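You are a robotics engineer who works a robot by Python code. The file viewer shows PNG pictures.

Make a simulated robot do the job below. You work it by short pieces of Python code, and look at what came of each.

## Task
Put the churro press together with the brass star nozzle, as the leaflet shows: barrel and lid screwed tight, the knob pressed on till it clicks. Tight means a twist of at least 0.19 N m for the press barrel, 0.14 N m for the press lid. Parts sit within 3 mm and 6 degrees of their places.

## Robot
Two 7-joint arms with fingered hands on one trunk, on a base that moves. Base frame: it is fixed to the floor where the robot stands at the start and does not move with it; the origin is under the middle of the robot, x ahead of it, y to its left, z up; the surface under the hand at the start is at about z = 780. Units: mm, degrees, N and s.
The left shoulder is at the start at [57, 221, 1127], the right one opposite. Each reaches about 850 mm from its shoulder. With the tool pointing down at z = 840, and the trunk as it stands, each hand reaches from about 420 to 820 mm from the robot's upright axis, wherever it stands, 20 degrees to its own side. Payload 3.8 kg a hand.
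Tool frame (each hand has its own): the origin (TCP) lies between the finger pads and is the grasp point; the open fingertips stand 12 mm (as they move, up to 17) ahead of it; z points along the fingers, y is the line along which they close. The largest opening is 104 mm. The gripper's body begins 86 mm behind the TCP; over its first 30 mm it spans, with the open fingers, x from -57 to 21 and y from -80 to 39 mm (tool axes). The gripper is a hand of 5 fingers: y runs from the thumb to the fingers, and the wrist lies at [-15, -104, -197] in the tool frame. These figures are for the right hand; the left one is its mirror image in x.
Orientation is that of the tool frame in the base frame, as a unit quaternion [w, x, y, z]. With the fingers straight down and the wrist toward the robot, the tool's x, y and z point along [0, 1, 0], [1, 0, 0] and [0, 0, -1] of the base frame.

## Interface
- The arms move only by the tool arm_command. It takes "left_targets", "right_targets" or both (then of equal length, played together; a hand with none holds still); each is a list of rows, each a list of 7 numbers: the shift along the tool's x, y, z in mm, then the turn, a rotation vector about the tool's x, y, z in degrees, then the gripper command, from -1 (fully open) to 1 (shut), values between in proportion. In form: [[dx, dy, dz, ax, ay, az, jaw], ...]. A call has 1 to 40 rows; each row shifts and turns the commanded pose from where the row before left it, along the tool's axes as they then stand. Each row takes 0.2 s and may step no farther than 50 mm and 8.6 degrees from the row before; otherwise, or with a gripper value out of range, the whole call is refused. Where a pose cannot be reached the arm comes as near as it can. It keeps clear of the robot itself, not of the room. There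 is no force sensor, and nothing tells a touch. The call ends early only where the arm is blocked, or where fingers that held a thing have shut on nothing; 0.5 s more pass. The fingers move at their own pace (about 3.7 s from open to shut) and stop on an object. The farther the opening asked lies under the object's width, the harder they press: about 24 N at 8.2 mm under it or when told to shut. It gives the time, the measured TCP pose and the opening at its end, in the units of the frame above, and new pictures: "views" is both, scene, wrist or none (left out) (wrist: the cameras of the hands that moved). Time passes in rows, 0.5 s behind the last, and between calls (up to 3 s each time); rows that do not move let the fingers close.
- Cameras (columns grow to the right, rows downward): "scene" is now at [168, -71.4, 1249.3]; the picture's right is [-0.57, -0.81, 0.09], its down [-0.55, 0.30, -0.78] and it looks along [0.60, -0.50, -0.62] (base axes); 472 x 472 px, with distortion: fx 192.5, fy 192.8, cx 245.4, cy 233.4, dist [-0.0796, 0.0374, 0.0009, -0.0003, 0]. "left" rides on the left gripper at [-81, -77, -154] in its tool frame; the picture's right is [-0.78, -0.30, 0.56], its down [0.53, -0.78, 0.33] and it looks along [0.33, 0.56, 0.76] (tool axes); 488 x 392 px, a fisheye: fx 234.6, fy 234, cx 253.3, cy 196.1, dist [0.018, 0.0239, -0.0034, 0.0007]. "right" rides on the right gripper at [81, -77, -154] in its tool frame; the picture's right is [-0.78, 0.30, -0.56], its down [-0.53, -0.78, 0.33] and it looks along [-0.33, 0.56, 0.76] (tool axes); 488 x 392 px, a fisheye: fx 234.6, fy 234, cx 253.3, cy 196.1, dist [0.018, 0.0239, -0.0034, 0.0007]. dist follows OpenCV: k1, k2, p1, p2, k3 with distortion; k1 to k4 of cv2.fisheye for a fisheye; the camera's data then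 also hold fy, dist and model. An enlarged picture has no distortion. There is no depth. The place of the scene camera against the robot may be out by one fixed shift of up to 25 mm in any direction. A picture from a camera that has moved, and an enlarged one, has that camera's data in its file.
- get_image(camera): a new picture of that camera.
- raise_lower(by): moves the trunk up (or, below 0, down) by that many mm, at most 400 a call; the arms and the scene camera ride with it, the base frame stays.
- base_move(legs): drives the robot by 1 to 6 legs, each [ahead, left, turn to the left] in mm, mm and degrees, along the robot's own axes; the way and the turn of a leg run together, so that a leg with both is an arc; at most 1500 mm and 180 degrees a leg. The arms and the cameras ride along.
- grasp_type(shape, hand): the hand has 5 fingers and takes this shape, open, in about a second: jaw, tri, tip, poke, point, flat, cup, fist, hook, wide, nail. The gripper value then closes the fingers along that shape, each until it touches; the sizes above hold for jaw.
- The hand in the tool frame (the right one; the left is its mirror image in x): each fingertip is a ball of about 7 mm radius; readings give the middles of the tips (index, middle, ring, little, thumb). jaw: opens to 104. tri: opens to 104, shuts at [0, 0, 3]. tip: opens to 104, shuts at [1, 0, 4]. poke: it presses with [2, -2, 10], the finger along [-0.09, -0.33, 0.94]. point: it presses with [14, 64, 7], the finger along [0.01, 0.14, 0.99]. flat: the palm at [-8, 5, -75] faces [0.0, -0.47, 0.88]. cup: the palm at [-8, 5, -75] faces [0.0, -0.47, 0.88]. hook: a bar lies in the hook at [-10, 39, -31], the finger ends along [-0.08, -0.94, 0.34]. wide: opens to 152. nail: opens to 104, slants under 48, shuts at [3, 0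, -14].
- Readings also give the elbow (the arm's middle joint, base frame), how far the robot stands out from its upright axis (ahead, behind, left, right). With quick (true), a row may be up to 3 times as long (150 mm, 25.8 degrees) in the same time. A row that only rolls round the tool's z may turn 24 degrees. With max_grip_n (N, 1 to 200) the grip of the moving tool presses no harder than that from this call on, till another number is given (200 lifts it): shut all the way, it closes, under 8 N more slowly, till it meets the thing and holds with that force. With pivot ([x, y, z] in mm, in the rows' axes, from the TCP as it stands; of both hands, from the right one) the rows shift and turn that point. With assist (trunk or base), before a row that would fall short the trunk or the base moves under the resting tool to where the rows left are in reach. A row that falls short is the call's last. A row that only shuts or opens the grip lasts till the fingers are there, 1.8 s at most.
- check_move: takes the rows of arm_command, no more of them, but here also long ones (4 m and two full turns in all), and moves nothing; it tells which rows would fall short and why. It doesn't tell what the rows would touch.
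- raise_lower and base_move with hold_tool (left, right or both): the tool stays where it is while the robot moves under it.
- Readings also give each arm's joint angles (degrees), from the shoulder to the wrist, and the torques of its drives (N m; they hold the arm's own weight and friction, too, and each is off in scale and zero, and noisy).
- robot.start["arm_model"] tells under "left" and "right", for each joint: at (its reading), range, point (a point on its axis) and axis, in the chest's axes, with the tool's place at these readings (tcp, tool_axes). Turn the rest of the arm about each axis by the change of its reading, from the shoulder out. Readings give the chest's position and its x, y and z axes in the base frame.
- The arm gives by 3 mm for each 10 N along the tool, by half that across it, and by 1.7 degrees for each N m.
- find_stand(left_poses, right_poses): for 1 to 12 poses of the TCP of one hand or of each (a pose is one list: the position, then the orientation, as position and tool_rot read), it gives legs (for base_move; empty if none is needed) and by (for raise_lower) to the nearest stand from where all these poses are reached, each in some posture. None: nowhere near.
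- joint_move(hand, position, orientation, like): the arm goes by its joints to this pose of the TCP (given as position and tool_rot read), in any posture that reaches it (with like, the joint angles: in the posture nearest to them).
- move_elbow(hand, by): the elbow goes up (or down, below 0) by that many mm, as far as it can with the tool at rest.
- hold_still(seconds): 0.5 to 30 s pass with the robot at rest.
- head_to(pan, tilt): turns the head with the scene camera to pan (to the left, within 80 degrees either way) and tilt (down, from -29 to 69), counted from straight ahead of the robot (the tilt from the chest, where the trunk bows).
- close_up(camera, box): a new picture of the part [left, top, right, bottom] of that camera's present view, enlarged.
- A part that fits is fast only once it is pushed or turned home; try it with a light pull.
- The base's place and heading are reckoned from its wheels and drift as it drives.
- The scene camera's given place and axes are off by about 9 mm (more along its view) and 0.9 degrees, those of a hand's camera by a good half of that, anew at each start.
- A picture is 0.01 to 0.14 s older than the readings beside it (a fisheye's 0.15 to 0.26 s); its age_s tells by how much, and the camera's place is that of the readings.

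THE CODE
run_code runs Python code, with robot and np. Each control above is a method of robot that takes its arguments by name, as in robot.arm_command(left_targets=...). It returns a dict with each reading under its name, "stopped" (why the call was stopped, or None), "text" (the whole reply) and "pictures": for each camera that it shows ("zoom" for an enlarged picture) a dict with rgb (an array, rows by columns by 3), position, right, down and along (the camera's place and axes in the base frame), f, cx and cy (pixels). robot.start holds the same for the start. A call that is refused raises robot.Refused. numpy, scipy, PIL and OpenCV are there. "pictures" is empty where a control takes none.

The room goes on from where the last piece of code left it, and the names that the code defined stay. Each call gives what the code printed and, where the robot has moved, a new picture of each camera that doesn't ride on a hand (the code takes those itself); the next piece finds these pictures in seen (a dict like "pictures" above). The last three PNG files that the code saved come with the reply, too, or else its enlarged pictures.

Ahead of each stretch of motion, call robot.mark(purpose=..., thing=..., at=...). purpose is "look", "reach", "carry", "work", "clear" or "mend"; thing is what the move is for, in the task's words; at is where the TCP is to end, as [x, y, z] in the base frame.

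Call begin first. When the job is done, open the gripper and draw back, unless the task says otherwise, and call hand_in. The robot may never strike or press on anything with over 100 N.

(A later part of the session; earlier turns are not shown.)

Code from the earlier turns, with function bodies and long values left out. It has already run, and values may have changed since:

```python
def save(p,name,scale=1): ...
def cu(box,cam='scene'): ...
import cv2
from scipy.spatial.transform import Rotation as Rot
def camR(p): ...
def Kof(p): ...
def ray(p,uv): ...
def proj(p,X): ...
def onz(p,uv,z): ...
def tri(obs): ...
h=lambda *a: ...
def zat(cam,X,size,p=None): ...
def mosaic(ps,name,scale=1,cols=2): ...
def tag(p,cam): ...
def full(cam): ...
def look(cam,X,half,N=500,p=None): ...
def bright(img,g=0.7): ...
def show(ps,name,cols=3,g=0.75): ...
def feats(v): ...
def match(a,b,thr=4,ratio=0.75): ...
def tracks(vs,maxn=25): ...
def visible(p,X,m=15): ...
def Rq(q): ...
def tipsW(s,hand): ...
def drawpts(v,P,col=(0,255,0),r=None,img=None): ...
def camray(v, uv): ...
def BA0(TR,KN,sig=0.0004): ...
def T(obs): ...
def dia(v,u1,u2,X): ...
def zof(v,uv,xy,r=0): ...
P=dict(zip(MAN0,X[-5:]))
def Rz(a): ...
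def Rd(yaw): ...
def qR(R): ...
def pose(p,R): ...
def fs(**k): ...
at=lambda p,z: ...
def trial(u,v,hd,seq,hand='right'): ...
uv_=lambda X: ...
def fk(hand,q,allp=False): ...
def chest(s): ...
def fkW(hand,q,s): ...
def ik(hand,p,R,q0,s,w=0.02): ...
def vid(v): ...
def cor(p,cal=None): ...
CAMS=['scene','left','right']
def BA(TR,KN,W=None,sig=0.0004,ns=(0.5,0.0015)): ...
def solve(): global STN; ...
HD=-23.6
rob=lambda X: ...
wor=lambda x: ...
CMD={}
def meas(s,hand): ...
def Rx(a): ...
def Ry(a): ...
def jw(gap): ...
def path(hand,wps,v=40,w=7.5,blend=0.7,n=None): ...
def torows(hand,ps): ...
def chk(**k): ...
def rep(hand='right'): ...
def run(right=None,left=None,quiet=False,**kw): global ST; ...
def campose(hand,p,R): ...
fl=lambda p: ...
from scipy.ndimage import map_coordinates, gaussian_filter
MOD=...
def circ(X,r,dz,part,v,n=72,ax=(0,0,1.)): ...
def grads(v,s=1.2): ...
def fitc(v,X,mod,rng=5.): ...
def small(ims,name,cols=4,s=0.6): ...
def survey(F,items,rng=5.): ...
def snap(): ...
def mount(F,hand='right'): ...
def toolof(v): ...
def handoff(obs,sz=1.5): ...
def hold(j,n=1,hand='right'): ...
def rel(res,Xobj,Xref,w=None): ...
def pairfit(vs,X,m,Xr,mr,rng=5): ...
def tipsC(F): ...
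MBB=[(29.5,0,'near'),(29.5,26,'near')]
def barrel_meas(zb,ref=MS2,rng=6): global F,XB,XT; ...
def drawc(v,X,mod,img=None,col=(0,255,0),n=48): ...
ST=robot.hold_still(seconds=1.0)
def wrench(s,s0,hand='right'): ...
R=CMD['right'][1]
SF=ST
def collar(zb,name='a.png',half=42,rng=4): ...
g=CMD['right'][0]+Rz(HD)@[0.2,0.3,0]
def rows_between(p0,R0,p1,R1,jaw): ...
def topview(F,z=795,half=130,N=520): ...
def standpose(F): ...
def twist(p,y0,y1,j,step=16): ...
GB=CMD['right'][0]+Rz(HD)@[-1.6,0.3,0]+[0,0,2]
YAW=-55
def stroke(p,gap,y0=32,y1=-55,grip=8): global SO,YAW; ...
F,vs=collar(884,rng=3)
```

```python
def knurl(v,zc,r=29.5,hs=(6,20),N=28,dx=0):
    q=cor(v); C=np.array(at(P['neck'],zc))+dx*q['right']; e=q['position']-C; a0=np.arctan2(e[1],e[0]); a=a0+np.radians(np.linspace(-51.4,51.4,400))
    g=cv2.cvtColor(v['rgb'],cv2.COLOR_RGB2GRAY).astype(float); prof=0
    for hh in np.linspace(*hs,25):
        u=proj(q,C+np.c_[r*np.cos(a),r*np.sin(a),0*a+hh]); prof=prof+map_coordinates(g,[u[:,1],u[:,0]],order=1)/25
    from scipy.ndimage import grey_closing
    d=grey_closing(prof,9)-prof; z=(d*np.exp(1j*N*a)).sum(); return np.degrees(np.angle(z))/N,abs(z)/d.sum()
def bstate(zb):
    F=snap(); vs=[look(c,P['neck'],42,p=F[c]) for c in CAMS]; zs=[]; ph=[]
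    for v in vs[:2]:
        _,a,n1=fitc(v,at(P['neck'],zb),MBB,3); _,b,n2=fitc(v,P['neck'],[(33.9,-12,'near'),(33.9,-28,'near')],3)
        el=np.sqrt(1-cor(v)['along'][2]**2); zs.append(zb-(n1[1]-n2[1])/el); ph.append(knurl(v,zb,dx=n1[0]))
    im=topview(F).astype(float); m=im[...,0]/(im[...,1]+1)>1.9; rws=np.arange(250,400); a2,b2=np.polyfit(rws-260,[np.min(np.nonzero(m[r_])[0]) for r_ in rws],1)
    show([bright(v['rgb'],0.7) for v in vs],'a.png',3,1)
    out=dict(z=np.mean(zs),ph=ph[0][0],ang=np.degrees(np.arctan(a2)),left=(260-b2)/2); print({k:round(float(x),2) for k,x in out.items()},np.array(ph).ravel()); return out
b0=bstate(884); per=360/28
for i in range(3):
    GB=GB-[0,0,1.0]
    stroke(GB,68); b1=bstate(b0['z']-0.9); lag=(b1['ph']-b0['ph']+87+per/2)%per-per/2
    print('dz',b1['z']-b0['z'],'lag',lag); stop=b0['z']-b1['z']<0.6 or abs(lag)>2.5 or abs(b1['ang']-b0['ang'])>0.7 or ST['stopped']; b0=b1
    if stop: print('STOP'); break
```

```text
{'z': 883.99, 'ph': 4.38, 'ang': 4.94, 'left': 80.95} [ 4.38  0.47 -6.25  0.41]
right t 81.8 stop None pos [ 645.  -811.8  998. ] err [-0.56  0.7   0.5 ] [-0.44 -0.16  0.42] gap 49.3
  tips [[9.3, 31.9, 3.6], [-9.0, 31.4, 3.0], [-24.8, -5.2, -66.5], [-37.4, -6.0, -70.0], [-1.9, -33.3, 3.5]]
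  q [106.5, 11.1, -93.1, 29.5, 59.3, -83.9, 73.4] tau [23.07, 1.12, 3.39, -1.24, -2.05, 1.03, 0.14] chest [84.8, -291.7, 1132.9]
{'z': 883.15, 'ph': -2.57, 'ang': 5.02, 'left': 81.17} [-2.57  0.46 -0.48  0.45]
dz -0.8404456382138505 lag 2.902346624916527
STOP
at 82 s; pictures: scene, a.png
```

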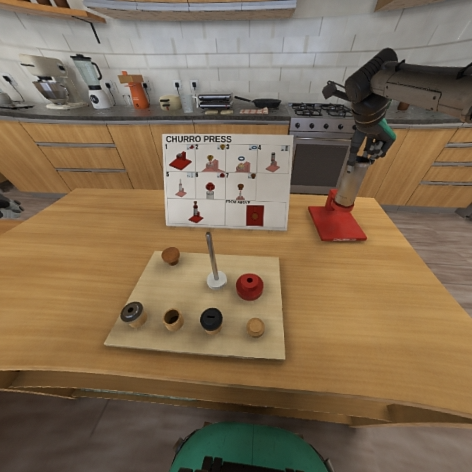

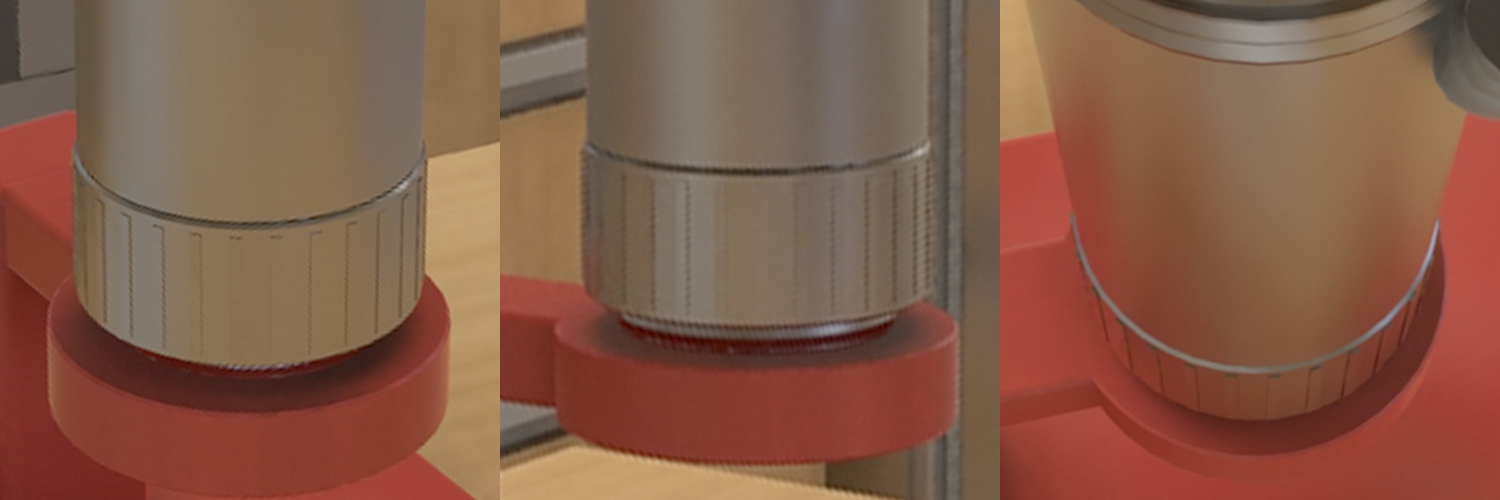

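```python
GB=GB-[0,0,0.5]
rows=[(CMD['right'][0],Rd(HD+YAW),jw(68)),(GB,Rd(HD+YAW+7),jw(68))]+twist(GB,YAW+7,32,jw(68),22)
run(right=rows); SO=ST
run(right=hold(1.,2)+twist(GB,32,-3,1.,12),max_grip_n=10); YAW=-3
b1=bstate(b0['z']-0.3); print('dz',b1['z']-b0['z'],'lag',(b1['ph']-b0['ph']+35+per/2)%per-per/2); bprev=b0; b0=b1
```

```text
right t 85.4 stop None pos [ 646.1 -811.4  997.3] err [0.54 1.1  0.3 ] [ 0.07  0.09 -0.12] gap 70.1
  tips [[9.4, 40.9, 3.5], [-8.9, 41.4, 2.8], [-25.2, -6.9, -54.5], [-37.3, -8.9, -62.3], [0.2, -42.1, 3.0]]
  q [101.8, 24.8, -75.0, 30.4, 94.7, -67.0, -29.3] tau [19.57, 0.04, 4.64, 1.86, 0.23, 0.71, -0.08] chest [85.0, -292.6, 1132.3]
right t 88.3 stop None pos [ 644.8 -812.2  996.4] err [-0.76  0.3  -0.6 ] [ 0.18 -0.29 -0.31] gap 49.2
  tips [[9.4, 31.0, 3.8], [-8.9, 31.8, 4.4], [-25.2, -5.1, -65.2], [-36.5, -5.2, -70.8], [0.7, -34.1, 3.7]]
  q [104.9, 31.5, -87.7, 52.2, 74.8, -63.2, 26.9] tau [20.25, 0.39, 6.94, 0.3, -0.41, 0.3, -0.13] chest [84.8, -292.1, 1133.9]
{'z': 882.56, 'ph': -0.47, 'ang': 4.99, 'left': 81.02} [-0.47  0.46 -0.84  0.43]
dz -0.5873927774055119 lag -1.4703516212560732
at 88 s; pictures: scene, a.png
```

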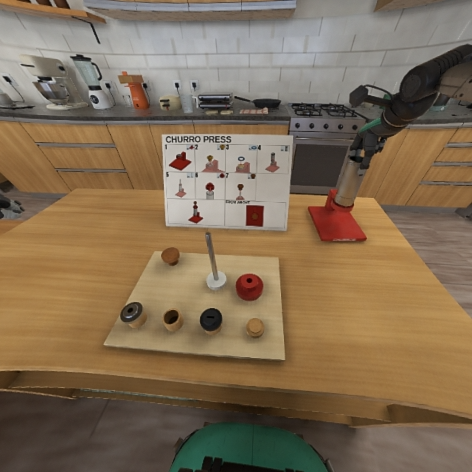

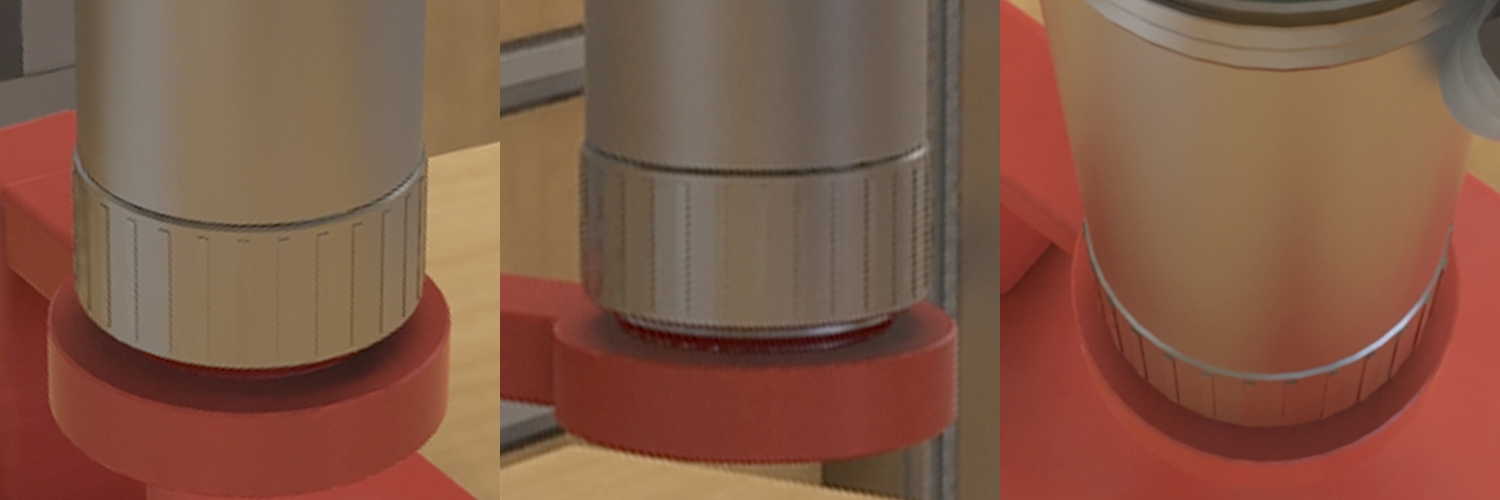

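```python
run(right=twist(GB,-3,-55,1.,15)); YAW=-55
def judge(turn):
    global b0
    b1=bstate(b0['z']-turn/100); lag=(b1['ph']-b0['ph']+turn+per/2)%per-per/2; dz=b0['z']-b1['z']
    print('dz',dz,'lag',lag); stop=dz<turn/90-0.4 or abs(lag)>4 or abs(b1['ang']-b0['ang'])>0.7 or ST['stopped'] or ST['right_joint torques'][6]>0.22; b0=b1
    if stop: print('STOP')
    return stop
if not judge(52):
    for i in range(3):
        GB=GB-[0,0,1.0]; stroke(GB,68,y0=30,y1=-54)
        if judge(84): break
```

```text
right t 89.6 stop None pos [ 645.  -812.2  996.2] err [-0.56  0.3  -0.8 ] [-0.11 -0.01 -0.26] gap 48.8
  tips [[8.8, 29.4, 3.3], [-9.2, 30.1, 4.3], [-24.4, -4.0, -65.8], [-36.5, -5.2, -70.8], [-0.7, -35.3, 3.7]]
  q [107.0, 10.0, -95.8, 27.5, 62.0, -83.3, 73.3] tau [22.91, 0.73, 3.33, -1.32, -1.79, 0.63, 0.04] chest [85.0, -291.6, 1133.6]
{'z': 881.83, 'ph': -0.34, 'ang': 5.0, 'left': 81.2} [-0.34  0.47  2.08  0.45]
dz 0.7335366807004675 lag 0.7072875614307126
right t 95.2 stop None pos [ 646.1 -812.   995.9] err [ 0.54  0.5  -0.1 ] [ 0.24 -0.09  0.  ] gap 48.8
  tips [[9.2, 30.9, 3.6], [-9.2, 30.1, 4.3], [-26.0, -4.5, -64.8], [-36.5, -5.2, -70.8], [-0.7, -35.3, 3.7]]
  q [107.4, 11.5, -96.4, 29.8, 63.0, -82.8, 73.0] tau [21.98, 0.33, 3.92, -1.15, -1.32, 0.68, 0.0] chest [84.6, -291.8, 1134.4]
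{'z': 881.16, 'ph': -5.4, 'ang': 5.11, 'left': 81.19} [-5.4   0.49 -4.8   0.39]
dz 0.6671590592360417 lag 1.7890431345521538
right t 101.4 stop None pos [ 645.3 -811.9  996. ] err [-0.26  0.6   1.  ] [-0.11 -0.01 -0.35] gap 48.8
  tips [[9.0, 31.9, 4.4], [-9.0, 31.0, 4.2], [-25.8, -3.9, -66.2], [-37.5, -5.0, -70.7], [-0.1, -33.1, 3.3]]
  q [107.4, 11.6, -97.2, 30.4, 63.2, -82.9, 73.9] tau [21.99, 0.32, 3.74, -1.59, -1.62, 0.58, 0.0] chest [84.3, -292.1, 1134.8]
{'z': 880.16, 'ph': 5.25, 'ang': 5.07, 'left': 81.07} [5.25 0.49 4.8  0.41]
dz 1.0071907075662239 lag 4.657786644823018
STOP
at 101 s; pictures: scene, a.png
```

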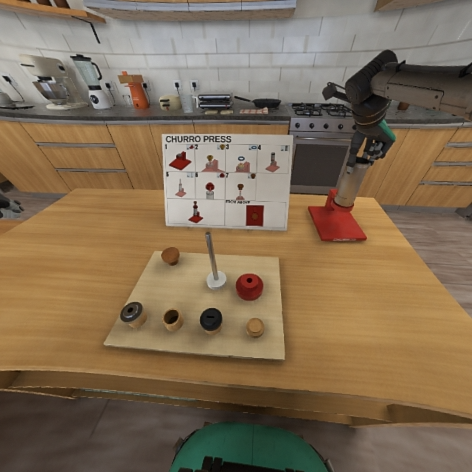

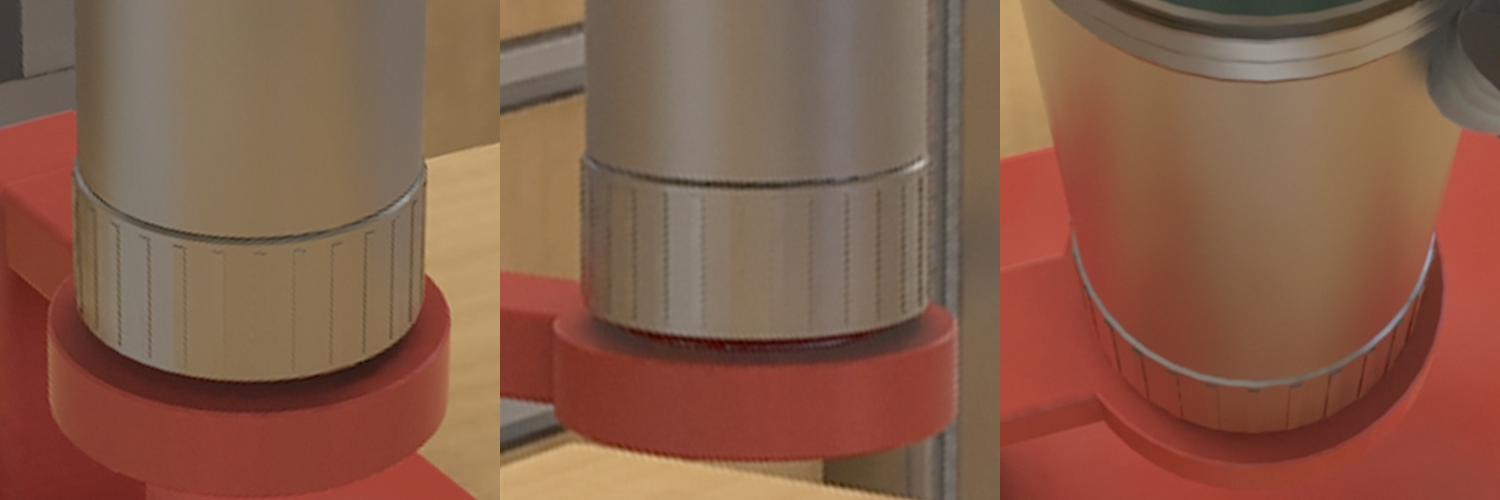

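```python
def judge(turn):
    global b0
    b1=bstate(b0['z']-turn/130); lag=(b1['ph']-b0['ph']+turn+per/2)%per-per/2; dz=b0['z']-b1['z']
    print('dz',dz,'lag',lag); stop=dz<turn/90-0.4 or abs(b1['ang']-b0['ang'])>0.7 or ST['stopped'] or ST['right_joint torques'][6]>0.17; b0=b1
    if stop: print('STOP')
    return stop
for i in range(3):
    GB=GB-[0,0,1.0]; stroke(GB,68,y0=30,y1=-54,grip=9)
    if judge(84): break
```

```text
right t 107.3 stop None pos [ 644.9 -811.7  992.4] err [-0.66  0.8  -1.6 ] [-0.13  0.1  -0.35] gap 48.4
  tips [[9.1, 29.5, 3.9], [-9.1, 29.4, 3.9], [-25.8, -3.9, -66.2], [-37.5, -5.0, -70.7], [-1.3, -35.2, 2.3]]
  q [107.3, 11.2, -97.6, 29.7, 63.5, -82.6, 73.7] tau [22.68, 0.55, 3.46, -1.6, -1.47, 0.14, -0.11] chest [84.1, -291.8, 1134.2]
{'z': 879.18, 'ph': -2.03, 'ang': 5.18, 'left': 81.16} [-2.03  0.45 -2.96  0.45]
dz 0.9730501996696148 lag -0.4283160183180197
right t 113.0 stop None pos [ 645.1 -812.2  990.5] err [-0.46  0.3  -2.5 ] [-0.25  0.2  -0.23] gap 48.5
  tips [[7.4, 30.1, 3.4], [-9.1, 29.4, 3.9], [-25.2, -4.3, -65.2], [-36.6, -5.4, -69.9], [-1.3, -35.2, 2.3]]
  q [107.4, 11.1, -98.4, 29.7, 64.2, -82.3, 73.6] tau [23.52, 0.37, 3.76, -1.88, -1.95, 0.93, 0.07] chest [83.6, -291.6, 1134.3]
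{'z': 878.3, 'ph': 4.58, 'ang': 5.06, 'left': 81.0} [4.58 0.47 5.41 0.41]
dz 0.8860767279452375 lag 0.6087182558717625
right t 119.2 stop None pos [ 645.1 -811.9  990.5] err [-0.46  0.6  -1.5 ] [0.   0.   0.23] gap 48.9
  tips [[9.7, 30.9, 3.7], [-9.1, 29.4, 3.9], [-25.2, -4.3, -65.2], [-37.2, -5.4, -70.9], [-0.6, -34.6, 2.9]]
  q [107.6, 12.0, -98.2, 31.0, 64.5, -82.3, 73.8] tau [22.51, 1.51, 4.13, -1.19, -1.48, 0.11, 0.0] chest [84.0, -291.7, 1134.2]
{'z': 877.37, 'ph': -1.07, 'ang': 5.0, 'left': 81.15} [-1.07  0.42 -1.35  0.46]
dz 0.9295830515171701 lag 1.2079839211656864
at 119 s; pictures: scene, a.png
```

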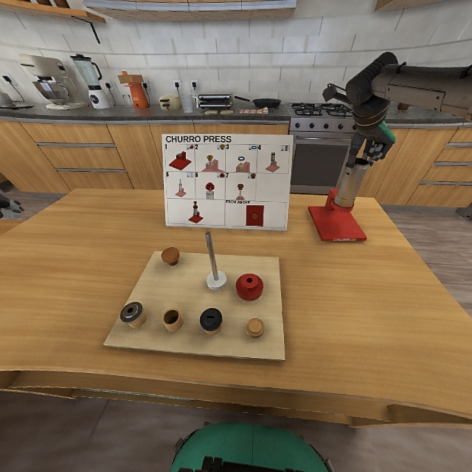

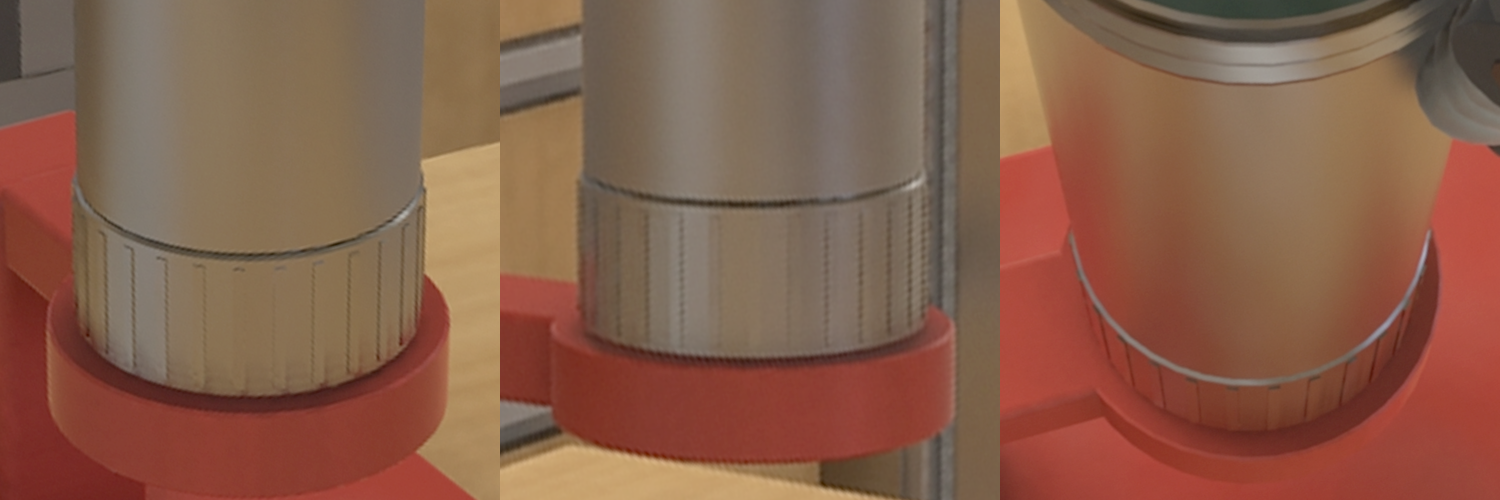

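```python
GB=GB-[0,0,1.5]; stroke(GB,68,y0=30,y1=8,grip=14)
st=judge(22)
while not st and YAW>-50:
    run(right=twist(GB,YAW,YAW-20,1.,10)); YAW-=20; st=judge(20)
```

```text
right t 124.2 stop None pos [ 643.8 -810.8  992.3] err [-1.76  1.7   1.8 ] [-0.18 -0.14  0.07] gap 47.9
  tips [[9.5, 32.6, 4.4], [-8.9, 33.3, 3.5], [-24.9, -6.2, -63.8], [-36.3, -6.2, -68.9], [-1.0, -31.3, 3.2]]
  q [105.3, 32.4, -89.8, 50.3, 84.8, -59.2, 11.4] tau [18.59, 1.45, 5.91, -0.91, -0.75, 0.11, -0.08] chest [85.3, -290.4, 1133.2]
{'z': 877.28, 'ph': 5.11, 'ang': 4.87, 'left': 81.01} [5.11 0.47 5.86 0.43]
dz 0.08362395840379122 lag 2.4658065906560953
right t 125.5 stop None pos [ 643.6 -813.   991.8] err [-1.96 -0.5   1.3 ] [-0.1  -0.31  0.63] gap 46.5
  tips [[8.8, 31.3, 4.3], [-7.6, 30.6, 4.0], [-25.3, -3.9, -65.3], [-36.6, -5.9, -70.6], [-2.8, -31.5, 2.4]]
  q [107.5, 30.9, -94.4, 53.9, 73.4, -63.6, 38.7] tau [19.86, -1.52, 8.13, -0.59, -0.27, 0.8, 0.18] chest [84.7, -293.5, 1133.9]
{'z': 877.29, 'ph': -3.15, 'ang': 5.2, 'left': 81.26} [-3.15  0.48 -4.46  0.42]
dz -0.011760149220890526 lag -1.1148163175010186
STOP
at 125 s; pictures: scene, a.png
```

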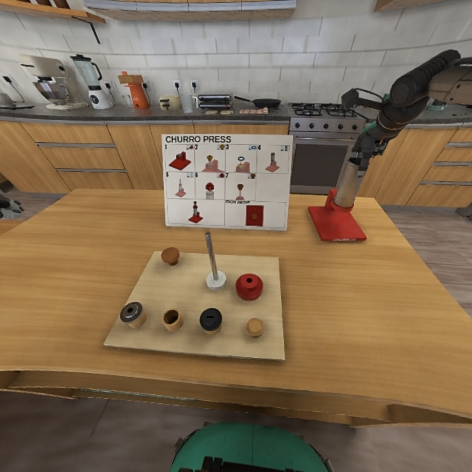

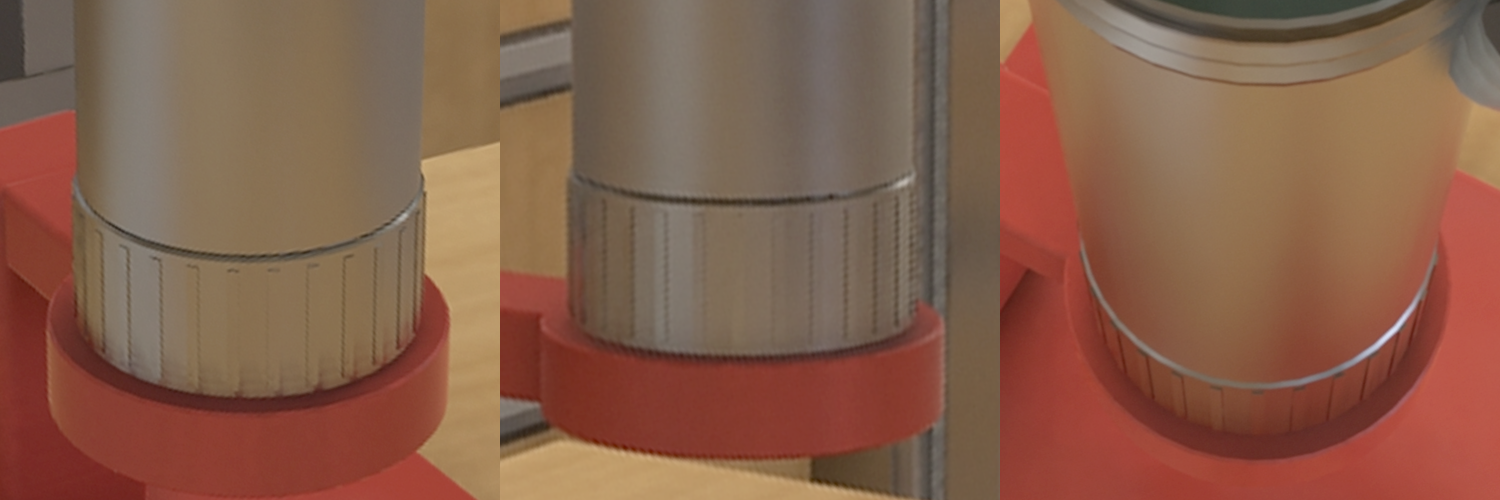

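```python
run(right=twist(GB,YAW,YAW-8,1.,4),max_grip_n=18); YAW-=8; st=judge(8); ST_T=ST
```

```text
right t 126.6 stop None pos [ 643.  -814.1  990.9] err [-2.56 -1.6   0.4 ] [-0.12 -0.3   0.89] gap 44.7
  tips [[8.8, 31.3, 4.3], [-9.4, 30.4, 3.4], [-25.3, -3.9, -65.3], [-36.6, -5.9, -70.6], [-4.8, -31.2, 3.0]]
  q [108.0, 29.2, -95.5, 53.4, 70.2, -66.8, 47.8] tau [20.63, -1.99, 8.21, -0.03, -0.24, 0.9, 0.43] chest [84.5, -293.6, 1133.9]
{'z': 877.07, 'ph': 5.52, 'ang': 5.07, 'left': 81.12} [5.52 0.48 4.23 0.4 ]
dz 0.2266837653262428 lag 3.8134172550142136
STOP
at 127 s; pictures: scene, a.png
```

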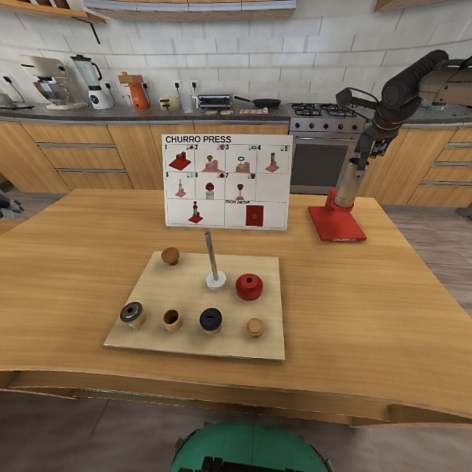

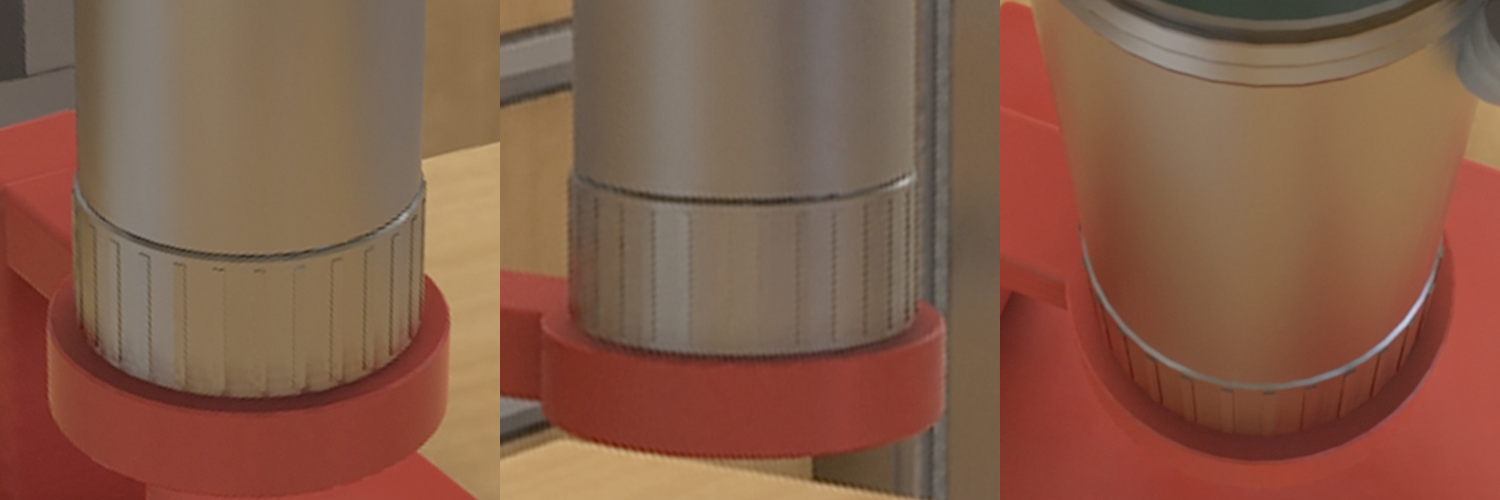

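```python
for z in (1120,1130,1140,1150,1165,1180):
    print(z,chk(right=[(np.array(at(GB,1060)),Rd(HD-10),0.),(np.array(at(GB,z)),Rd(HD-10),0.)])[:260])
for z in (1145,1170): fs(right_poses=[pose(at(GB,z),Rd(HD-10))])
for z in (1120,1140,1150):
    q,e=ik('right',np.array(at(GB,z)),Rd(HD-10),np.array(ST['right_joint angles']),ST); print(z,q,e)
print(rob(GB),ST['trunk travel left (down, up)'])
```

```text
1120 every row is in reach
1130 every row is in reach
1140 every row is in reach
1150 every row is in reach
1165 every row is in reach
1180 right hand would fall short: row 2 (row 2: the arm is stretched; short by 15.0 mm and 0.0 degrees; the last pose is in reach with the trunk moved by 100.0 mm; with assist the robot looks for a place from which the rows are in reach)
legs: [[-75.0, -75.0, 0.0], [0.0, 0.0, 60.0]]
by: 200.0
legs: [[-75.0, -75.0, 0.0], [0.0, 0.0, 60.0]]
by: 200.0
1120 [117.15  21.08 -88.78  35.38  78.24 -74.12  24.63] 0.01918156873089056
1140 [118.79  17.58 -87.99  28.84  78.79 -75.41  21.18] 0.03264027279100589
1150 [119.64  15.07 -87.52  24.12  79.07 -75.93  18.79] 0.05060430290222992
[ 735.27 -252.56  990.5 ] [-207.0, 249.0]
at 127 s; pictures: scene
```

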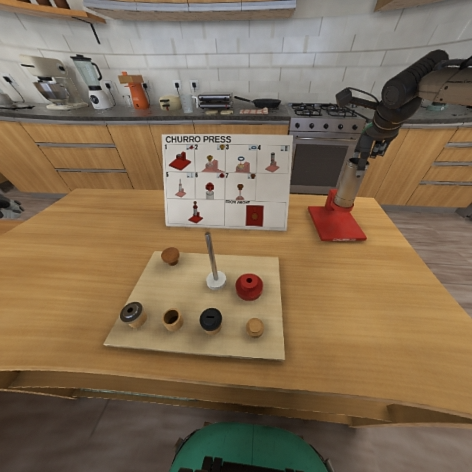

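```python
robot.mark(purpose='clear',thing='press barrel',at=fl(at(GB,1050)))
run(right=hold(jw(70)),quiet=True); print(ST['right_joint torques'],wrench(ST_T,ST))
bstate(877)
robot.mark(purpose='reach',thing='plunger',at=fl(at(P['rod'],920)))
Eb=np.array([1.,3.5,0])
pr_=path('right',[(at(GB,1056),None,None),(wor((640,-130,1056)),Rd(HD-3),jw(56)),(at(P['rod']-Eb,1020),Rd(HD+25),jw(38)),(at(P['rod']-Eb,980),None,jw(36))],v=40)
pr_+=[pr_[-1]]
print(len(pr_),chk(right=pr_)); run(right=pr_)
F=snap()
NEW,ims=survey(F,[('rod',['left','right']),('lid',['right']),('steel',['right'])],7)
dl=handoff([(P[n_],v,uv) for n_,v,uv in NEW[1:2]],0.8); print('dl',Rz(HD).T@dl)
tp=tipsC(F)
vs=[look(c,P['rod']+[0,0,10],45,p=F[c]) for c in CAMS]
out=[bright(drawpts(v,tp+(dl if v['cam']!='right' else 0),r=7),0.8) for v in vs]
show(out,'a.png',3,1); small(ims,'b.png',4,0.35); mount(F)
E=(toolof(F['right'])[0])+dl-CMD['right'][0]; print('E',E)
```

```text
[19.19, -0.18, 6.8, -0.36, -0.64, 0.48, -0.08] (array([2.09, 3.03, 2.38]), array([ 0.05,  0.32, -0.48]), array([2.  , 0.7 , 0.54, 0.17, 0.41, 0.11]))
{'z': 877.15, 'ph': 6.07, 'ang': 4.98, 'left': 81.01} [6.07 0.49 4.73 0.41]
17 every row is in reach
right t 132.7 stop None pos [ 544.8 -367.2  981.2] err [ 0.49 -1.14  1.2 ] [ 0.08  0.08 -0.1 ] gap 36.5
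  tips [[8.8, 24.9, 3.5], [-9.1, 24.7, 4.0], [-24.6, -7.0, -55.3], [-35.8, -7.5, -62.0], [0.6, -25.7, 2.9]]
  q [114.0, 15.1, -94.9, 103.8, 68.9, -70.3, 70.0] tau [13.87, 0.72, 8.55, -1.54, -0.88, 0.33, -0.09] chest [84.7, -292.3, 1132.7]
0 rod left [-0.09 -0.29 -1.88  2.66]
1 rod right [ 2.56 -0.81 -1.23  4.15]
2 lid right [ 1.01 -2.05 -0.7   3.89]
3 steel right [ 0.66  3.33 -0.49  3.27]
dl [-0.01  2.7  -0.02]
mount vs meas [  81.38  -77.1  -153.48] [-38.72  38.54 143.49] vs cmd [  80.15  -76.27 -154.9 ] [-38.65  38.45 143.64]
E [ 2.52  0.93 -0.36]
at 133 s; pictures: scene, a.png, b.png
```

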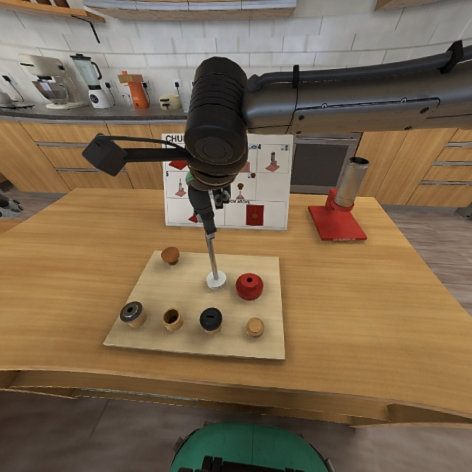

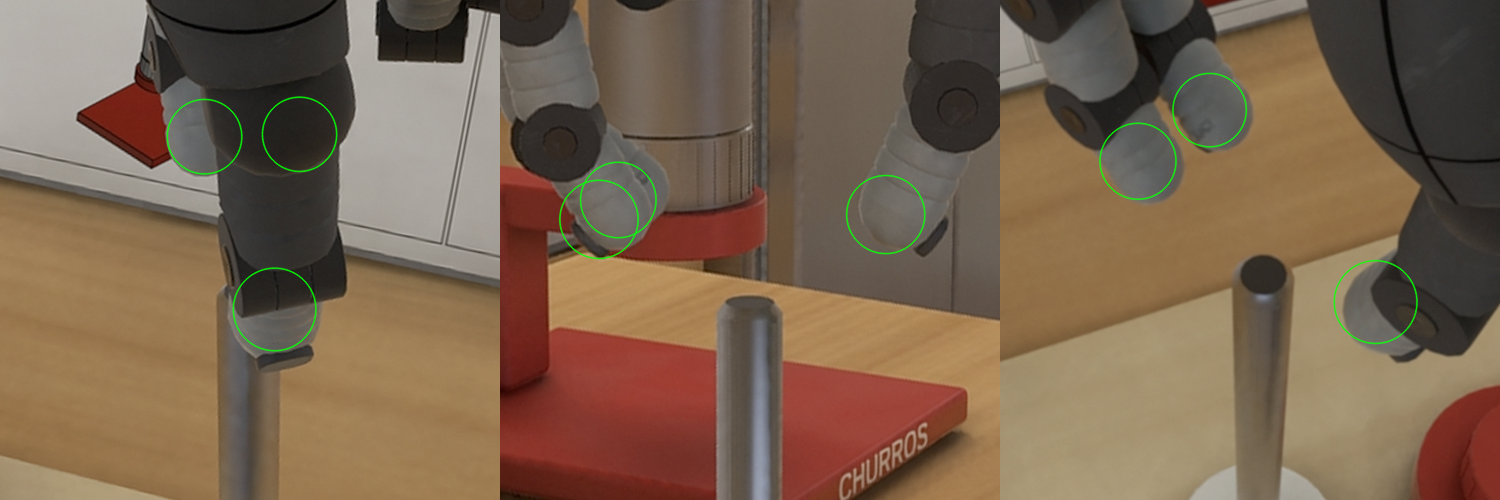

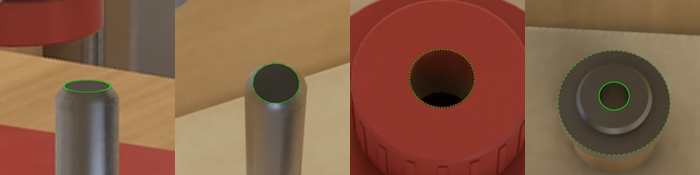

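```python
R=CMD['right'][1]; g=np.array(at(CMD['right'][0]+R@[2.1,-1.3,0],919))
pr_=path('right',[(g+[0,0,45],None,jw(32)),(g,None,jw(24))],v=16); run(right=pr_+pr_[-1:])
F=snap(); v=look('right',P['rod']-dl,25,p=F['right']); uv,im0,inf=fitc(v,P['rod']-dl,MOD['rod']); pt,Rt=toolof(v); it=Rt.T@(onz(cor(v),uv,P['rod'][2])-pt); print(inf,'in tool',it)
tp=tipsC(F); vs=[look(c,P['rod']-[0,0,35],50,p=F[c]) for c in CAMS]
show([drawpts(v,tp+(dl if v['cam']!='right' else 0),r=7) for v in vs],'a.png')
```

```text
right t 134.6 stop None pos [ 545.3 -363.7  919.6] err [2.34 0.29 0.6 ] [ 0.   0.  -0.1] gap 23.1
  tips [[9.4, 20.4, 3.6], [-8.8, 19.4, 4.1], [-24.6, -7.0, -55.3], [-35.8, -7.5, -62.0], [-0.3, -20.0, 3.0]]
  q [108.7, 13.8, -100.1, 104.3, 60.9, -66.7, 74.7] tau [14.13, 0.37, 8.84, -0.97, -0.8, 0.26, -0.07] chest [85.2, -291.6, 1133.8]
[ 1.01 -0.27 -2.11  4.05] in tool [ -1.3   -0.81 -40.94]
at 135 s; pictures: scene, a.png
```

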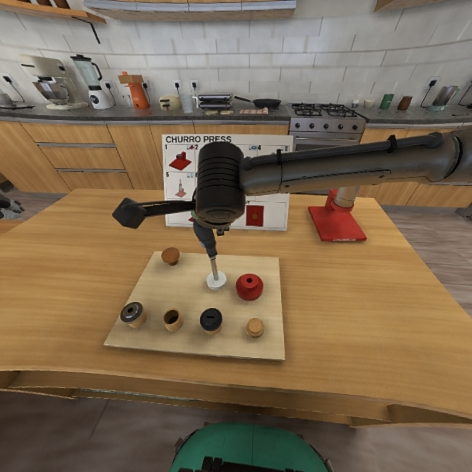

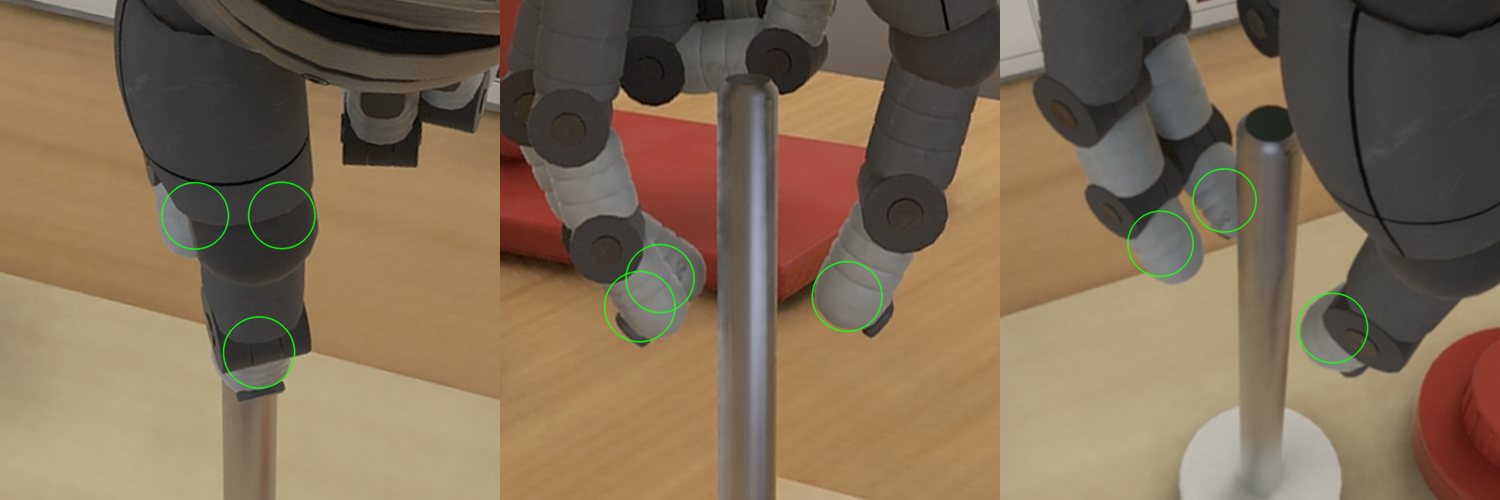

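```python
run(right=hold(1.,2),max_grip_n=8)
robot.mark(purpose='carry',thing='plunger',at=fl(at(P['neck'],1031)))
run(right=[(g+[0,0,z],R,1.) for z in (4,12,28,52)])
F=snap(); vs=[look(c,P['rod']+[0,0,52-80],100,p=F[c]) for c in CAMS]
show(vs,'a.png')
```

```text
right t 136.4 stop None pos [ 545.4 -363.6  919.3] err [2.44 0.39 0.3 ] [ 0.   0.  -0.1] gap 6.7
  tips [[8.5, 6.4, 3.3], [-7.7, 8.9, 4.4], [-25.4, -7.0, -61.8], [-35.2, -7.5, -67.1], [-0.9, -10.9, 2.0]]
  q [108.7, 13.8, -100.1, 104.3, 60.9, -66.7, 74.7] tau [14.69, 0.77, 9.29, -0.96, -0.82, 0.23, -0.09] chest [85.2, -291.6, 1133.8]
right t 137.6 stop None pos [ 543.3 -364.7  971.1] err [ 0.34 -0.71  0.1 ] [ 0.   0.  -0.1] gap 4.9
  tips [[8.2, 5.5, 3.2], [-9.2, 9.2, 4.5], [-25.0, -4.4, -64.8], [-37.0, -6.3, -69.8], [-0.9, -10.9, 2.0]]
  q [112.1, 14.7, -95.0, 103.9, 66.9, -70.5, 70.7] tau [14.8, 1.25, 9.32, -1.53, -0.76, 0.24, -0.15] chest [84.9, -291.5, 1133.8]
at 138 s; pictures: scene, a.png
```

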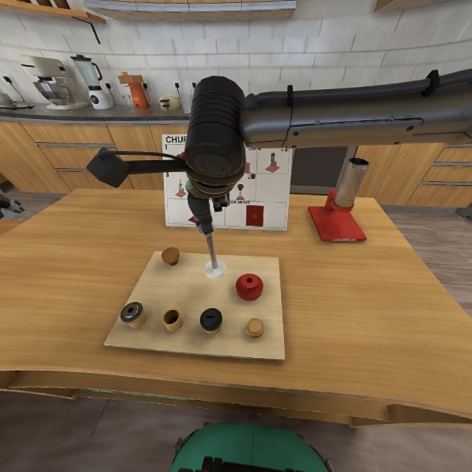

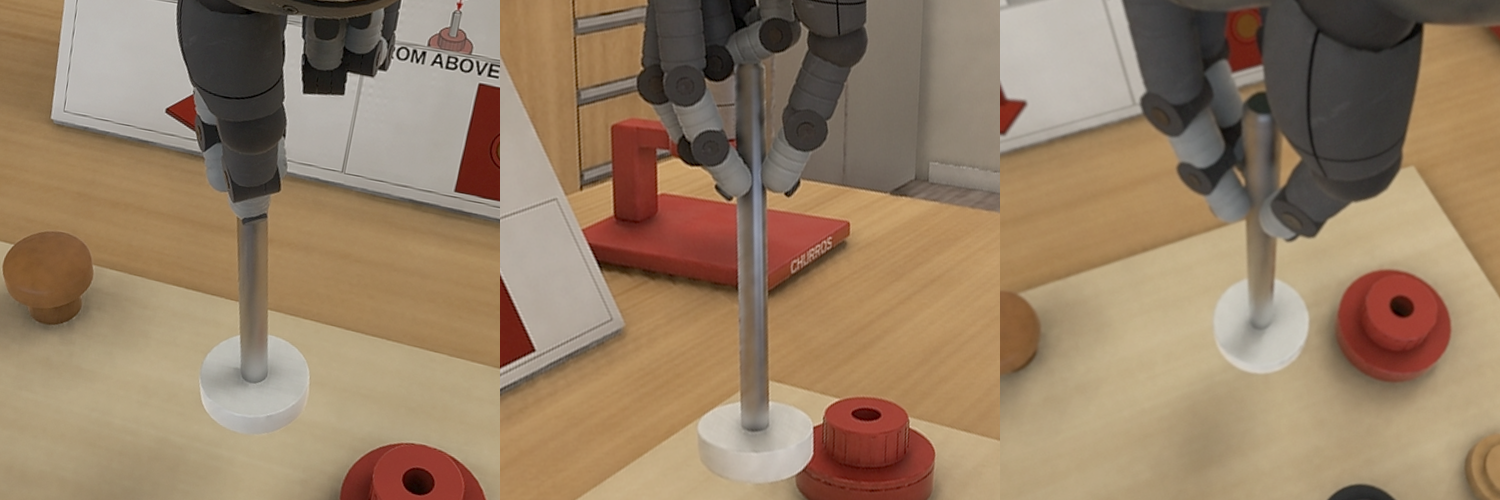

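```python
pr_=path('right',[(wor((490,90,1040)),Rd(HD+20),None),(wor((640,-150,1152)),Rd(HD-6),None),(at(GB,1154),Rd(HD-10),None)],v=36)
pr_+=[(np.array(at(GB,z)),Rd(HD-10),1.) for z in (1149,1147,1147,1147)]
print(len(pr_),chk(right=pr_)); run(right=pr_)
P['btop']=np.array(at(P['neck'],1010.6))
MP=[(24.4,13.5,'near'),(24.4,13.5,'far'),(23.5,0,'near')]
F=snap(); X=np.array(at(P['neck'],1020))
vs=[look(c,P['btop']+[0,0,8],42,p=F[c]) for c in CAMS]
res,ims=pairfit(vs,X,MP,P['btop'],[(25.5,0,'all')],7)
vt=[look(c,P['btop']+[0,0,80],110,p=F[c]) for c in CAMS]
show(ims+[bright(v['rgb']) for v in vt],'a.png',3,1)
```

```text
21 every row is in reach
right t 142.0 stop None pos [ 645.4 -812.9 1147. ] err [-0.16 -0.4   0.  ] [-0.1  -0.05  0.06] gap 4.2
  tips [[9.3, 5.5, 3.5], [-9.2, 9.2, 4.5], [-25.0, -4.4, -64.8], [-37.0, -6.3, -69.8], [0.6, -9.8, 2.6]]
  q [119.4, 15.8, -87.1, 25.3, 78.5, -75.8, 19.3] tau [19.84, -0.98, 3.89, 0.65, -0.35, 0.79, -0.05] chest [85.4, -292.2, 1132.5]
scene [ 5.09 -1.56  1.05  3.58] [ 0.05 -1.14 -0.31  4.53]
left [ 4.9  -3.01 -1.7   2.62] [ 0.99 -1.55 -0.73  2.97]
right [ 5.32 -4.87  0.74  3.47] [ 1.29 -1.43 -0.43  2.64]
at 142 s; pictures: scene, a.png
```

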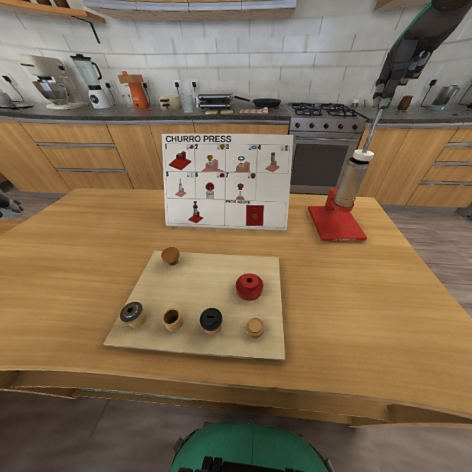

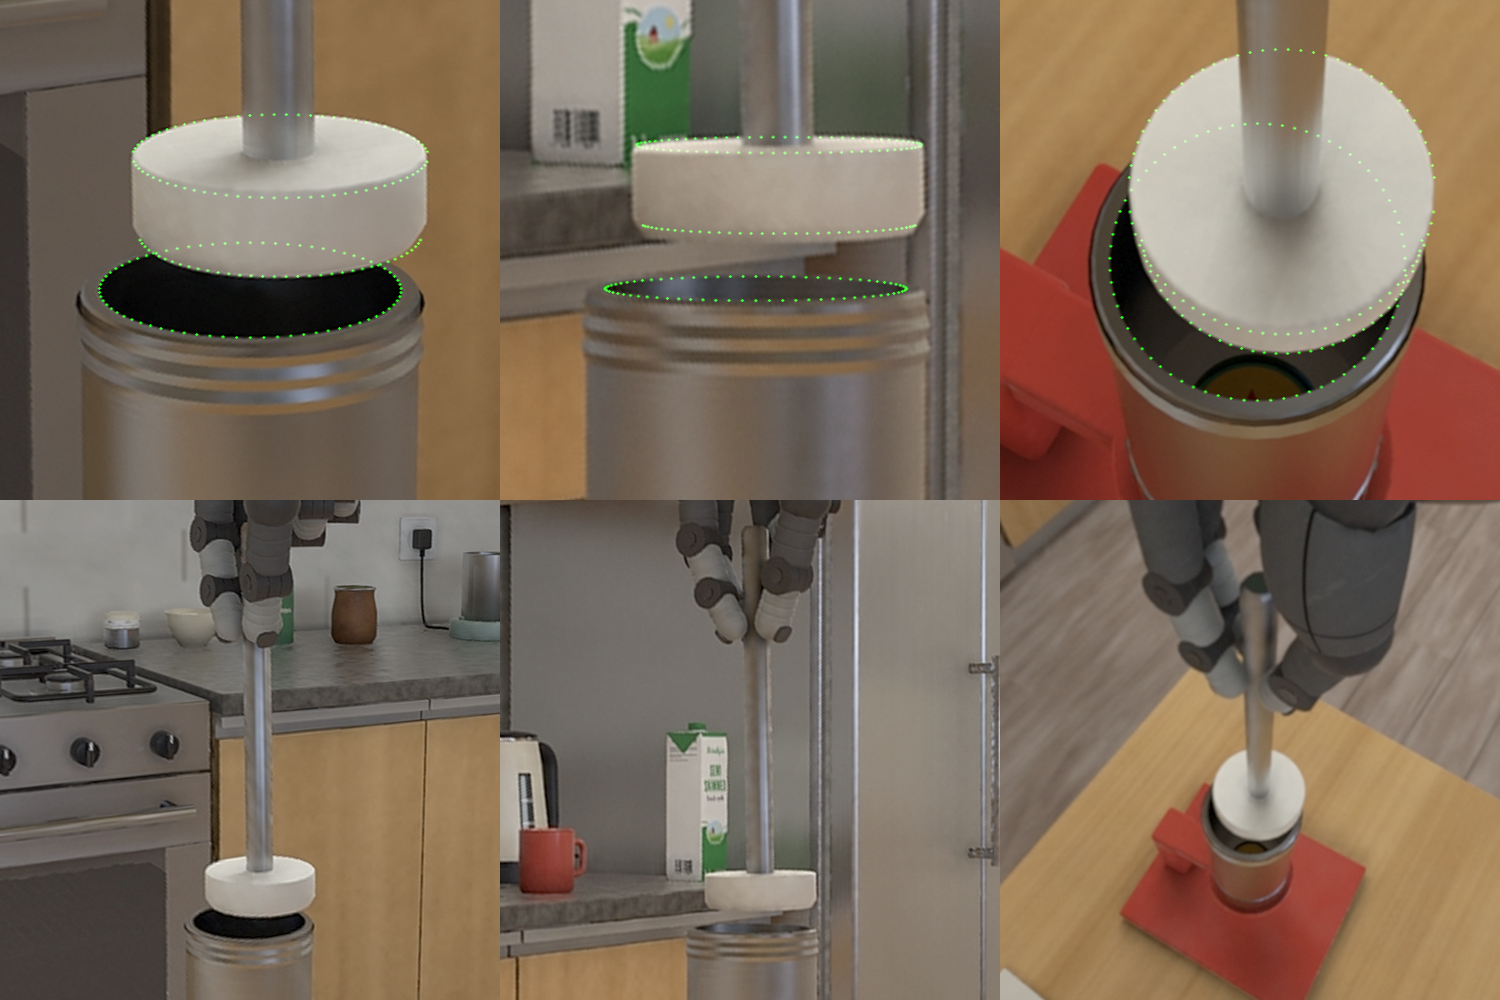

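```python
R=Rot.from_rotvec(Rz(HD)@[0.00875,-0.0146,0]).as_matrix()@CMD['right'][1]; g=CMD['right'][0]+Rz(HD)@[-0.35,3.85,0]
run(right=[(g+[0,0,-z],R,1.) for z in (2,5,5,5)])
F=snap(); X=np.array(at(P['neck'],1016))
vs=[look(c,P['btop']+[0,0,8],42,p=F[c]) for c in CAMS]
res,ims=pairfit(vs,X,MP,P['btop'],[(25.5,0,'near'),(28.8,-12,'near')],4)
show(ims,'a.png',3,1); Xo=rel(res,X,P['btop']); print(Rz(HD).T@(Xo-P['btop']))
```

```text
right t 143.0 stop None pos [ 648.5 -809.2 1143. ] err [ 1.72 -0.37  1.  ] [ 0.15  0.21 -0.04] gap 4.2
  tips [[9.3, 5.5, 3.5], [-9.2, 9.2, 4.5], [-25.0, -4.4, -64.8], [-37.0, -6.3, -69.8], [0.6, -9.8, 2.6]]
  q [118.9, 18.1, -87.0, 29.9, 78.1, -75.4, 22.0] tau [19.8, -1.1, 4.45, 0.12, -0.32, 0.7, -0.12] chest [85.4, -292.1, 1132.5]
scene [-1.29 -0.35  1.33  4.03] [ 0.12 -1.24  0.26  3.59]
left [ 2.54 -1.92 -2.52  2.67] [ 0.92 -1.44 -0.98  2.53]
right [2.9  0.75 1.28 3.64] [ 2.74 -2.63 -0.36  4.69]
res {'scene': 0.29, 'left': 0.82, 'right': 0.71}
[-2.94  2.84  5.98]
at 143 s; pictures: scene, a.png
```

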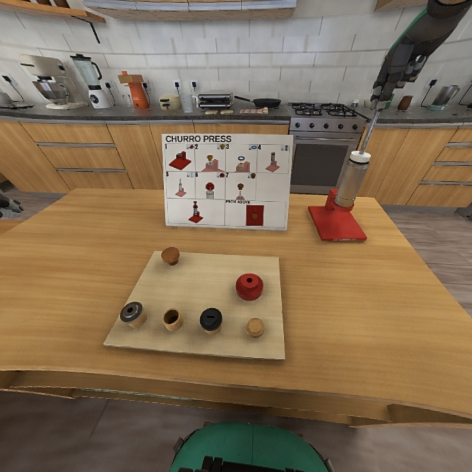

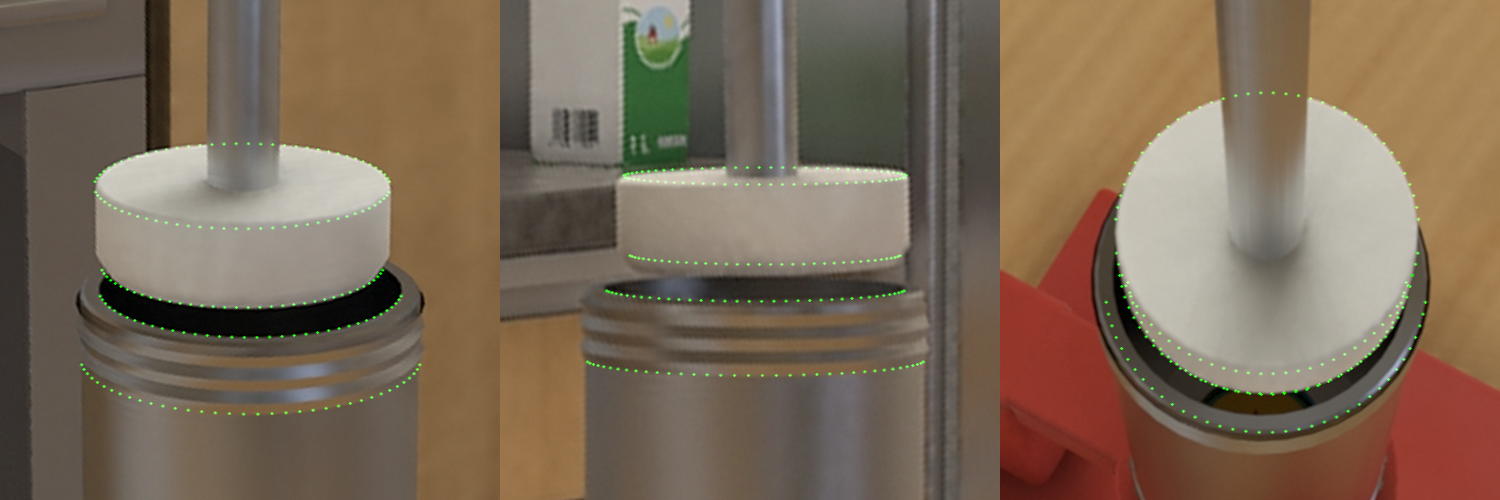

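```python
ST=robot.hold_still(seconds=1.0)
F=snap(); X=np.array(at(P['neck'],1015.5))
vs=[look(c,P['btop']+[0,0,8],42,p=F[c]) for c in CAMS]
res,ims=pairfit(vs,X,[(24.5,13,'far'),(24.5,13,'near')],P['btop'],[(25.5,0,'all'),(28.6,-0.3,'all')],3.5)
show(ims,'a.png',3,1); Xo=rel(res,X,P['btop']); print(Rz(HD).T@(Xo-P['btop']))
```

```text
scene [ 0.2  -2.11 -1.79  3.51] [ 0.07 -1.03 -0.06  2.63]
left [ 2.28 -3.26 -4.64  3.44] [ 0.84 -1.6  -2.55  2.81]
right [ 2.92  0.16 -0.23  3.23] [ 2.2   0.48 -0.23  2.7 ]
res {'scene': 0.43, 'left': 0.54, 'right': 0.33}
[-1.07 -0.05  6.52]
at 144 s; pictures: scene, a.png
```

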